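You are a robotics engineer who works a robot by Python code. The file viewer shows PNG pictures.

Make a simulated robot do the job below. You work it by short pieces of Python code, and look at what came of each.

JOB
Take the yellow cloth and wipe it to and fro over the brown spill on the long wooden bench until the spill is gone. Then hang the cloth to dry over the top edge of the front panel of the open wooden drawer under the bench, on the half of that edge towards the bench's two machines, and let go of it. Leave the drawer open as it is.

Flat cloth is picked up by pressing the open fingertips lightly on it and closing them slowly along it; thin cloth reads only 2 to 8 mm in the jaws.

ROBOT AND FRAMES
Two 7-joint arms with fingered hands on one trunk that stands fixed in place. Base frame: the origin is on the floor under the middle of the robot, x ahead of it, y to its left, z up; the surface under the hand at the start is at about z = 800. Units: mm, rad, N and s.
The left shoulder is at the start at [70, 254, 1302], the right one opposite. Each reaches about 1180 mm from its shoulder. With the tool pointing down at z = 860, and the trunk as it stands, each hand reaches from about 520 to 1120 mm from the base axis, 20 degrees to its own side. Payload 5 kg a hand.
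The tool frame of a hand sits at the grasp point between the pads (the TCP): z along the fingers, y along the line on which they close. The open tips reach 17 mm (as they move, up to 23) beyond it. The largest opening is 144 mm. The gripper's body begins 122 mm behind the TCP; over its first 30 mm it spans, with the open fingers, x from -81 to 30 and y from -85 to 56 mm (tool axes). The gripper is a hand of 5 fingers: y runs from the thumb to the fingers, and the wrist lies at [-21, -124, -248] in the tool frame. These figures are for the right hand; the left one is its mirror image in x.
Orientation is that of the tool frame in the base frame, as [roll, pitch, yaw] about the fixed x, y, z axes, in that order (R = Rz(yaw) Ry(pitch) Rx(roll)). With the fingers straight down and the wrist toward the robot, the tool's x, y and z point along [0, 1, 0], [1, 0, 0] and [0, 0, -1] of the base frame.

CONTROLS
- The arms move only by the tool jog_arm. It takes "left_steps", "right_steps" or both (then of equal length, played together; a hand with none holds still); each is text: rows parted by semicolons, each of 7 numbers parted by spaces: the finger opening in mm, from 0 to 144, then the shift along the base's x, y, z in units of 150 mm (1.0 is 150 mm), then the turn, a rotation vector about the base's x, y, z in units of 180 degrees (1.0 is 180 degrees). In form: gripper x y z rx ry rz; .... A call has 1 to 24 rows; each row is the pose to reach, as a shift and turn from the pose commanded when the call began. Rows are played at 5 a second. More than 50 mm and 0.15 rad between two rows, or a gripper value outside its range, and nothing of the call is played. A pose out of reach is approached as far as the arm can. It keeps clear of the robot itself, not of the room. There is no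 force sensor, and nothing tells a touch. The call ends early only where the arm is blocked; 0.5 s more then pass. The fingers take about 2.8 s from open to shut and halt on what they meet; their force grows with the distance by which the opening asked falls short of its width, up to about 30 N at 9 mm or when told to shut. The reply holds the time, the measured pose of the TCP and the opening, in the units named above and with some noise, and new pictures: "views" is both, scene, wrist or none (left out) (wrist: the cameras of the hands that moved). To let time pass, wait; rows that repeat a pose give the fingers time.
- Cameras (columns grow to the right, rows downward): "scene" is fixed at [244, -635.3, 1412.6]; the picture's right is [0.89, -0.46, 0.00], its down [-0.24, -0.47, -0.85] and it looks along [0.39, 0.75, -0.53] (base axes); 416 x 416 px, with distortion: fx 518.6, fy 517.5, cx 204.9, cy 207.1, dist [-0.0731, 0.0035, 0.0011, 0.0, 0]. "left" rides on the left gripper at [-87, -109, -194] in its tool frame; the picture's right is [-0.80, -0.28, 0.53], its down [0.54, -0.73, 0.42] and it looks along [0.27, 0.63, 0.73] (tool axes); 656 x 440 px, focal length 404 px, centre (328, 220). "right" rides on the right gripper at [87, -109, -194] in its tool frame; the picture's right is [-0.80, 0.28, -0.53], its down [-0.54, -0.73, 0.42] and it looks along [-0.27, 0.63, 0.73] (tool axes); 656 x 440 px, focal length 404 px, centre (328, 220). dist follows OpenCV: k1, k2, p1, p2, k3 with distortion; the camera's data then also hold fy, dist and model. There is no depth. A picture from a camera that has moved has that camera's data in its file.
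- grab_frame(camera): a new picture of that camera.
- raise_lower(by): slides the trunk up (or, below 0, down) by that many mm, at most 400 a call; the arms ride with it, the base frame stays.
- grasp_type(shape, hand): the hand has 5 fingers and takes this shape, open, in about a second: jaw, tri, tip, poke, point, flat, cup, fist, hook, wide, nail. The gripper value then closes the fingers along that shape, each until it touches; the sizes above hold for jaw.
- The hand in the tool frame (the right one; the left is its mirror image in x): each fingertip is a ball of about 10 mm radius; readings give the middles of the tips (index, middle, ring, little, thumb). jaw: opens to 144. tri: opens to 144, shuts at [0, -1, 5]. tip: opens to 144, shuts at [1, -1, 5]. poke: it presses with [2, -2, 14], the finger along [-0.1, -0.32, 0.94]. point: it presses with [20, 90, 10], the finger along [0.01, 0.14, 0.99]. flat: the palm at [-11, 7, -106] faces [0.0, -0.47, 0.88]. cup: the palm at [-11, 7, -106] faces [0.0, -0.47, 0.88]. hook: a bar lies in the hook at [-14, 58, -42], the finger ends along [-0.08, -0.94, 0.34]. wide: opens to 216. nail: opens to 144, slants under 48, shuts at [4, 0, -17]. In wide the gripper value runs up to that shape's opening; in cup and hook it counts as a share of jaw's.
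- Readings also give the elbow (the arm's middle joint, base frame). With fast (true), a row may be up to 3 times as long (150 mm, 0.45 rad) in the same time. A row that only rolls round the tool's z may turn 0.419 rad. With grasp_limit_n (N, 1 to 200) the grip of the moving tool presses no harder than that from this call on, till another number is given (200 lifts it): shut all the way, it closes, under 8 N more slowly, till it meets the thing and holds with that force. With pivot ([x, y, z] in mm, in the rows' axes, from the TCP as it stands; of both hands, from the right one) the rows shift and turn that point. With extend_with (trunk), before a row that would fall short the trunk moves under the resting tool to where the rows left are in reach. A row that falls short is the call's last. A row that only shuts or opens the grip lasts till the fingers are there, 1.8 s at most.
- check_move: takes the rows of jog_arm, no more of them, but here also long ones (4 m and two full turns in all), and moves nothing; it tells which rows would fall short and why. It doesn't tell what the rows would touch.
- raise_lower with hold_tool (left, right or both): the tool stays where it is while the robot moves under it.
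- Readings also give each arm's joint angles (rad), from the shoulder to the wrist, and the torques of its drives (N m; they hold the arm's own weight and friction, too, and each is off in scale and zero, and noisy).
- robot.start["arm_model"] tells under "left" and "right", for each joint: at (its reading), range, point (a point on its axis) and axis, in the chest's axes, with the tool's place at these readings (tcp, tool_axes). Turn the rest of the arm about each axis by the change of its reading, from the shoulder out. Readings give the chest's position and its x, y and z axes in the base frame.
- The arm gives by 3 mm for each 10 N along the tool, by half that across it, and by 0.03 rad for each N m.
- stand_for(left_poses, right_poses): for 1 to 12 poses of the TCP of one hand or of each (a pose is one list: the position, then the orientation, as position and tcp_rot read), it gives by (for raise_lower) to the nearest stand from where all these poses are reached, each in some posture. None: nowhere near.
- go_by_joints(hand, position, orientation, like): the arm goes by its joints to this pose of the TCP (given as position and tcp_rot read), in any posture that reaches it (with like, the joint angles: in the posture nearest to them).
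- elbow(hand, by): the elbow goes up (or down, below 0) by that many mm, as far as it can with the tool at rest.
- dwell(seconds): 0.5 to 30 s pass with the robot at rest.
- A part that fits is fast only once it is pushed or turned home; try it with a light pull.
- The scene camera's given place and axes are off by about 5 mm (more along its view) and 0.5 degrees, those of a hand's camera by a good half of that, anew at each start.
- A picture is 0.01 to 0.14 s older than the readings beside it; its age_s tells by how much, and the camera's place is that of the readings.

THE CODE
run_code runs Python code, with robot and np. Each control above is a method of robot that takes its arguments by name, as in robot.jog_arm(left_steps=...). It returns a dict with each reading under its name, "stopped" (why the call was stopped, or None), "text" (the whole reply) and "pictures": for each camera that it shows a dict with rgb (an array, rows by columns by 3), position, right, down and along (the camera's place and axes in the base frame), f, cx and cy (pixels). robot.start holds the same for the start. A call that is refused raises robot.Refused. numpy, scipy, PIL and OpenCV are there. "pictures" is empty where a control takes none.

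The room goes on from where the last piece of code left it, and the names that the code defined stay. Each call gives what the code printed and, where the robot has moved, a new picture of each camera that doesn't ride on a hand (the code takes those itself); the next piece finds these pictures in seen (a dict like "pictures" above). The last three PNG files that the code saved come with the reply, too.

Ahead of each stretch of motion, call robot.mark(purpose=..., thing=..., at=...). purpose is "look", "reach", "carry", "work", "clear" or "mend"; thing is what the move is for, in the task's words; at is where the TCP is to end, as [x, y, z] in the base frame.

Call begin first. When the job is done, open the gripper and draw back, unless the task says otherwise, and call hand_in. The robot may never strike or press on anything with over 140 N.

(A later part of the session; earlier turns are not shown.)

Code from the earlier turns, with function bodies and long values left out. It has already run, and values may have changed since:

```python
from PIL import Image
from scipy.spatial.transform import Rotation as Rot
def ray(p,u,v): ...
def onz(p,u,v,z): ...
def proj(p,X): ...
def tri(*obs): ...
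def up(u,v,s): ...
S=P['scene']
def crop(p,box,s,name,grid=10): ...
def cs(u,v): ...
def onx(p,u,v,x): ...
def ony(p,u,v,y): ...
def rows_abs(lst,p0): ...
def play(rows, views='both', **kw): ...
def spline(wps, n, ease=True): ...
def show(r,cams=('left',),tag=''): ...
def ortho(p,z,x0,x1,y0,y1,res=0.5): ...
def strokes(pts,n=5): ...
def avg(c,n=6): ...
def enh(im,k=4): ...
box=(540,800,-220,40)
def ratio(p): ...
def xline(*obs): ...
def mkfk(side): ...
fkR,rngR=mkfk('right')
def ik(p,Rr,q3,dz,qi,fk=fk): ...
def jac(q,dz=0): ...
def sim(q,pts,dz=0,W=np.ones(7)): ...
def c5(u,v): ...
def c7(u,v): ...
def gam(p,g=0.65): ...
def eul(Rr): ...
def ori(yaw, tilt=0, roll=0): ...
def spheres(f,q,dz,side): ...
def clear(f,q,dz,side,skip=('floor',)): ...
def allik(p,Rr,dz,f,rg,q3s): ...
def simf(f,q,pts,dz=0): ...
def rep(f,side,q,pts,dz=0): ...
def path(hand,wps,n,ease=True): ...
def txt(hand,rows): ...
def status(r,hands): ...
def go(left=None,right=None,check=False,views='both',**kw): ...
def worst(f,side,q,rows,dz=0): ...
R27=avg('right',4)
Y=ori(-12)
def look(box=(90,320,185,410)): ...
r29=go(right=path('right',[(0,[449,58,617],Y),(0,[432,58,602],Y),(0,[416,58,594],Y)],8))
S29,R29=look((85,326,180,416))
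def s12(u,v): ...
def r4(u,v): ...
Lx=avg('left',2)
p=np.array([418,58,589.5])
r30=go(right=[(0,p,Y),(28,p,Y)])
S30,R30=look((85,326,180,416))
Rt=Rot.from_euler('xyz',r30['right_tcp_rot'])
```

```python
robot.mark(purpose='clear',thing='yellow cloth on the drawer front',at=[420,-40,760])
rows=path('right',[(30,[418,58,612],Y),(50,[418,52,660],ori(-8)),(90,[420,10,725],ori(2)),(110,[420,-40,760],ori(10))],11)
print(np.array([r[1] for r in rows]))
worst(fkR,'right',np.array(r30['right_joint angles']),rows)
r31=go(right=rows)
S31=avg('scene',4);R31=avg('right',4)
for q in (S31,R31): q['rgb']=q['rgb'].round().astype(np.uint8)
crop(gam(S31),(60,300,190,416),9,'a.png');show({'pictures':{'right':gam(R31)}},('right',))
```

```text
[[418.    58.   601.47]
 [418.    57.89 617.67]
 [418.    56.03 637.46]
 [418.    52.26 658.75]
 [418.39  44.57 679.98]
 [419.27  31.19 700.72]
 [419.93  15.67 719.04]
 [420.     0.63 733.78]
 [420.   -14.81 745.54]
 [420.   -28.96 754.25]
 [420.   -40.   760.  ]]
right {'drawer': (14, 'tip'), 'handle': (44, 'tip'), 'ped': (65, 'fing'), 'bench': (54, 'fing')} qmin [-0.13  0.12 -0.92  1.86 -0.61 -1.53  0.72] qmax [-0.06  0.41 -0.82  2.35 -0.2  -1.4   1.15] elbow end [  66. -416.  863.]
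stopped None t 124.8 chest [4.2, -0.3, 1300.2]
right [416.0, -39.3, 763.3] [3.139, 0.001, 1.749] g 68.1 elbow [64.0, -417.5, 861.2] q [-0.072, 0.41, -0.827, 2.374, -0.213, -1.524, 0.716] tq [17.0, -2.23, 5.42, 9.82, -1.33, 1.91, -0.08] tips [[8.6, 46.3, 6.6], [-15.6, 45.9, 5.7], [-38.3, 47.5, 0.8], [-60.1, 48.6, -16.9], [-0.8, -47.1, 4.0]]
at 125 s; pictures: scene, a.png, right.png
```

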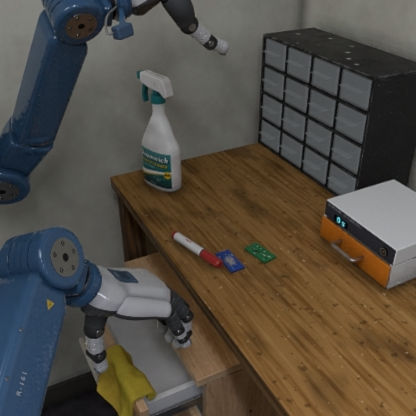

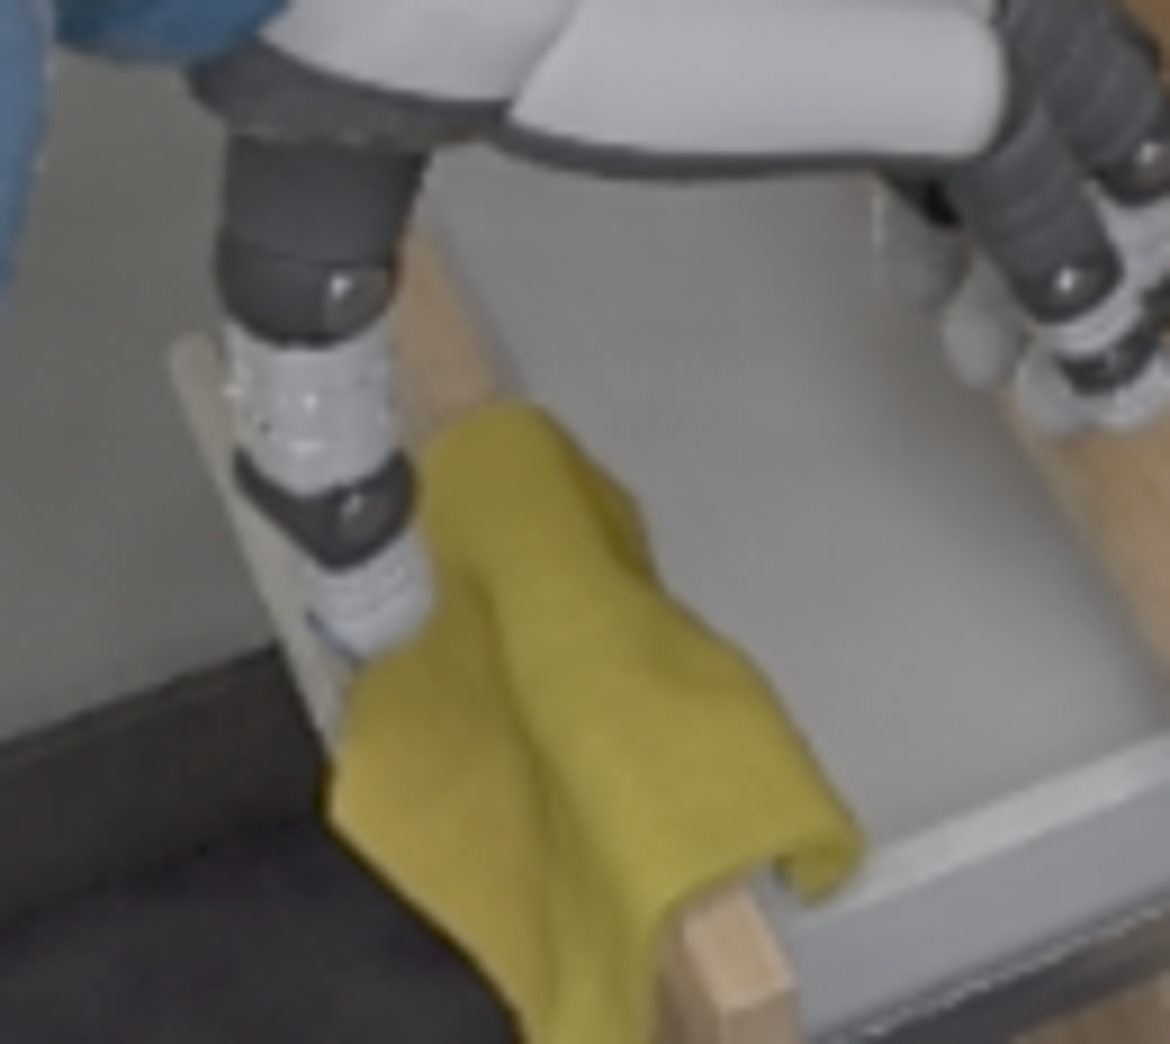

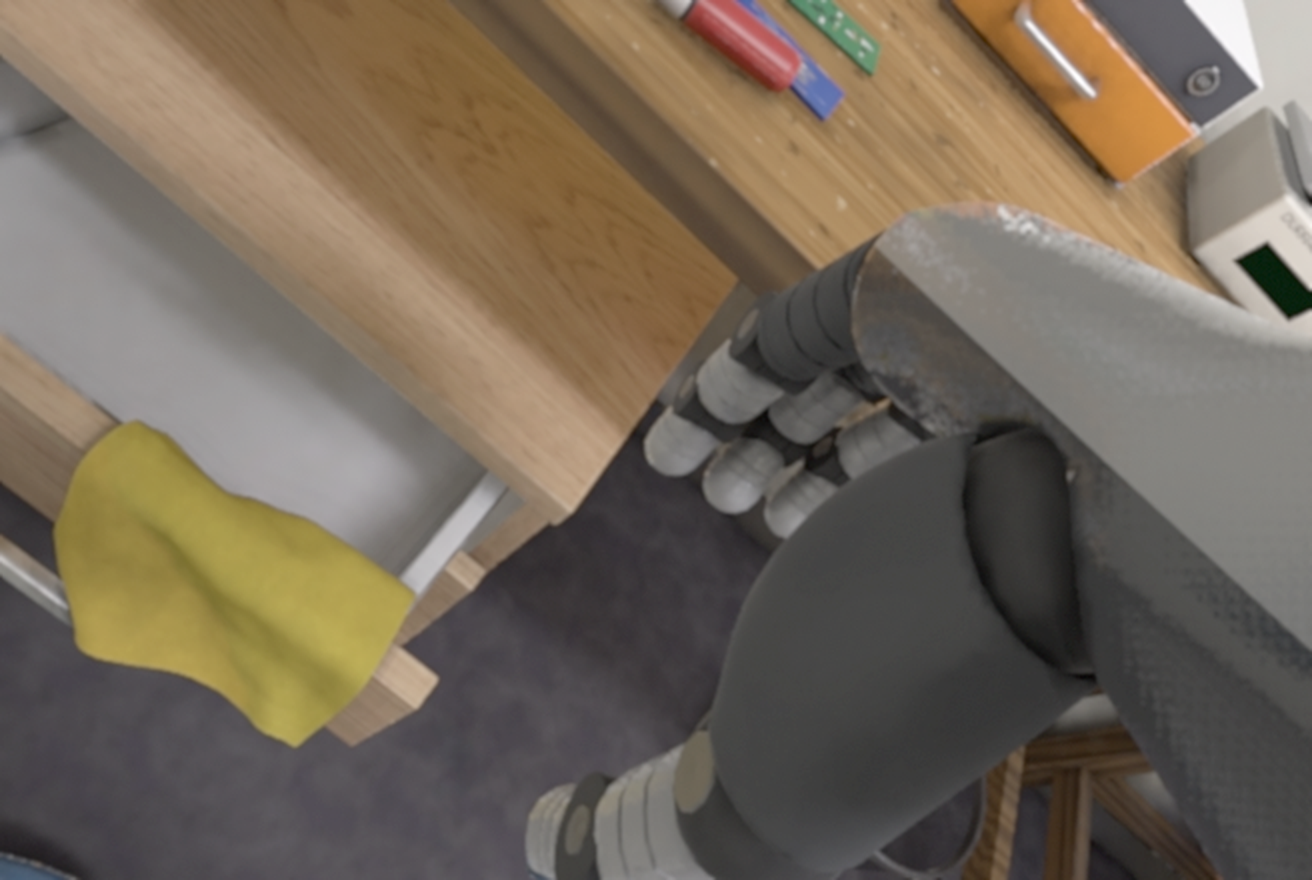

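```python
r32=robot.dwell(seconds=5)
S32=avg('scene',6);R32=avg('right',3)
print('change right cam',np.abs(R32['rgb'][190:390,10:230]-R31['rgb'][190:390,10:230]).mean())
Sx=dict(S32);Sx['rgb']=S32['rgb'].round().astype(np.uint8);Rx=dict(R32);Rx['rgb']=R32['rgb'].round().astype(np.uint8)
print('cloth ends on the edge',onz(Rx,*up(118,428,2),574),onz(Rx,*up(393,645,2),574),'panel corner',onz(Rx,*up(437,680,2),571.5))
Image.fromarray(np.hstack([ortho(S,800,*box),ortho(Sx,800,*box),enh(ortho(S32,800,*box)),ratio(S32)])).save('a.png')
Image.fromarray(np.hstack([S['rgb'],Sx['rgb']])).resize((1664,832),Image.LANCZOS).save('b.png')
crop(gam(Rx),(0,170,260,400),4,'c.png')
print(r32['right_grip_width'],r32['left_grip_width'])
```

```text
change right cam 3.5695605
cloth ends on the edge [435.48 150.77 574.  ] [436.16  -2.58 574.  ] panel corner [437.1  -29.52 571.5 ]
112.3 112.1
at 130 s; pictures: scene, b.png, c.png
```

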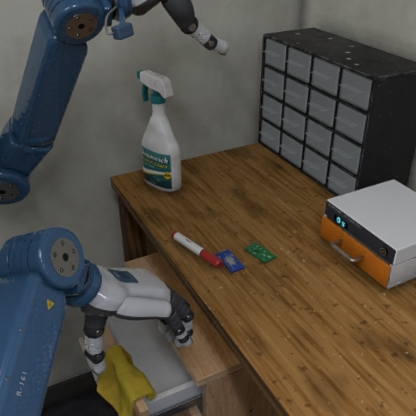

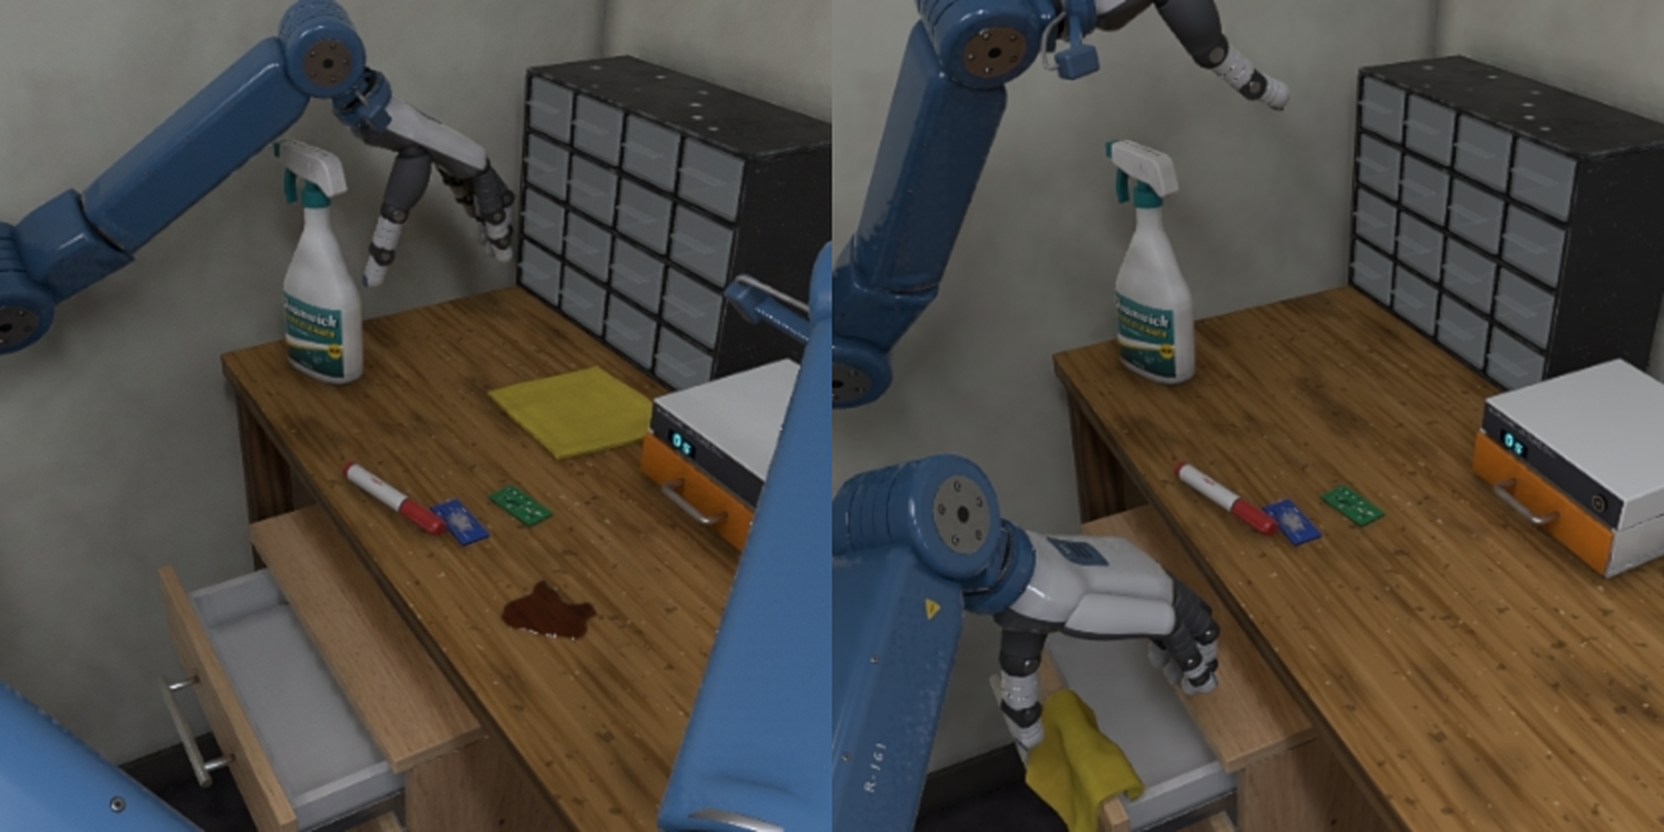

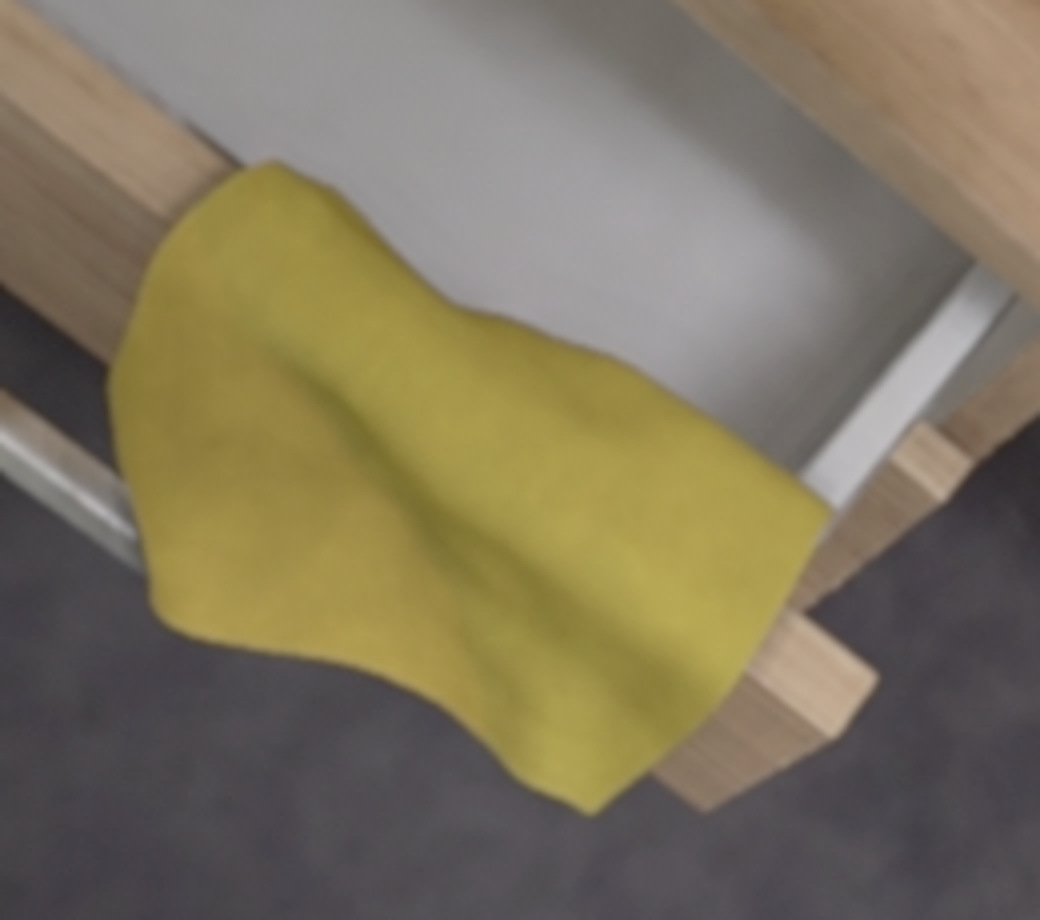

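View /workdir/runs/start0/a.png

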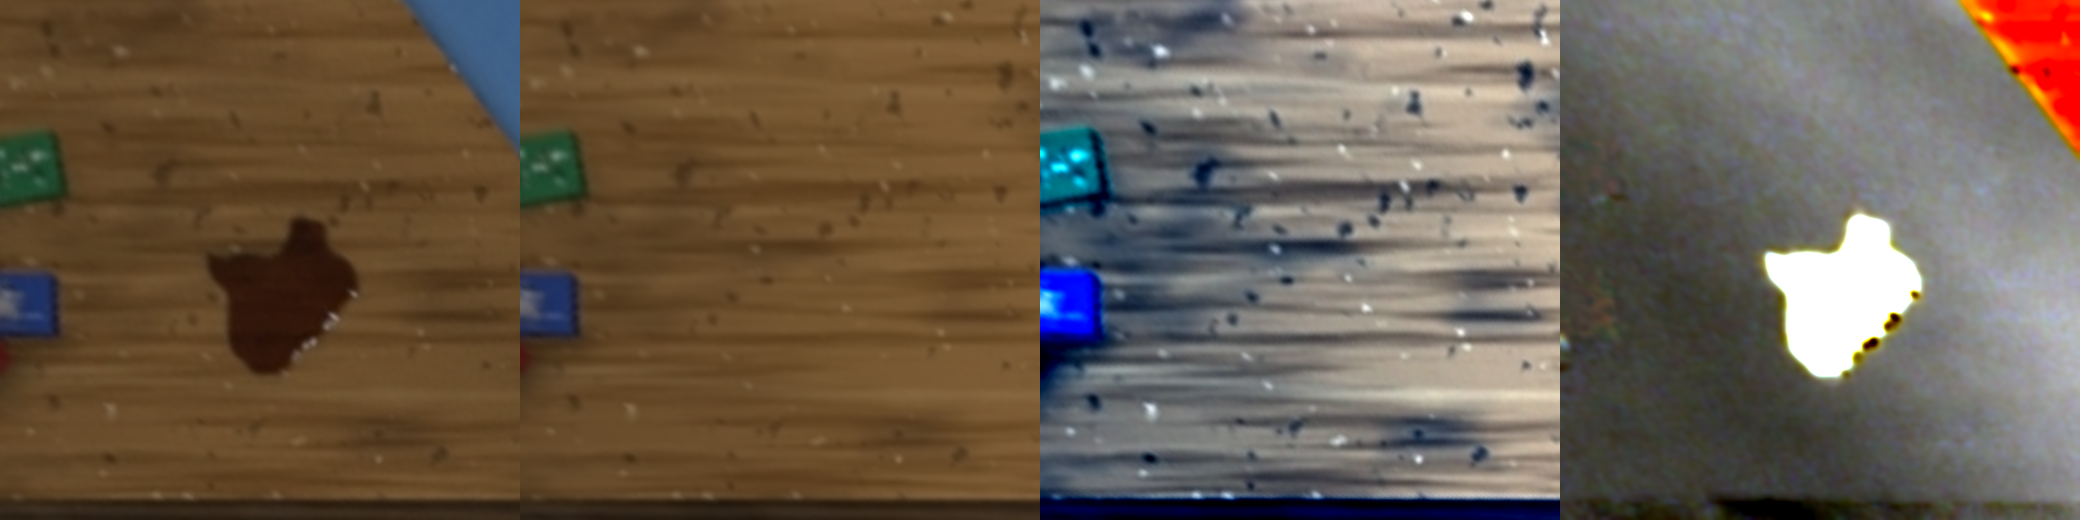

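Request:
hand_in()

```text
Handed in.
```

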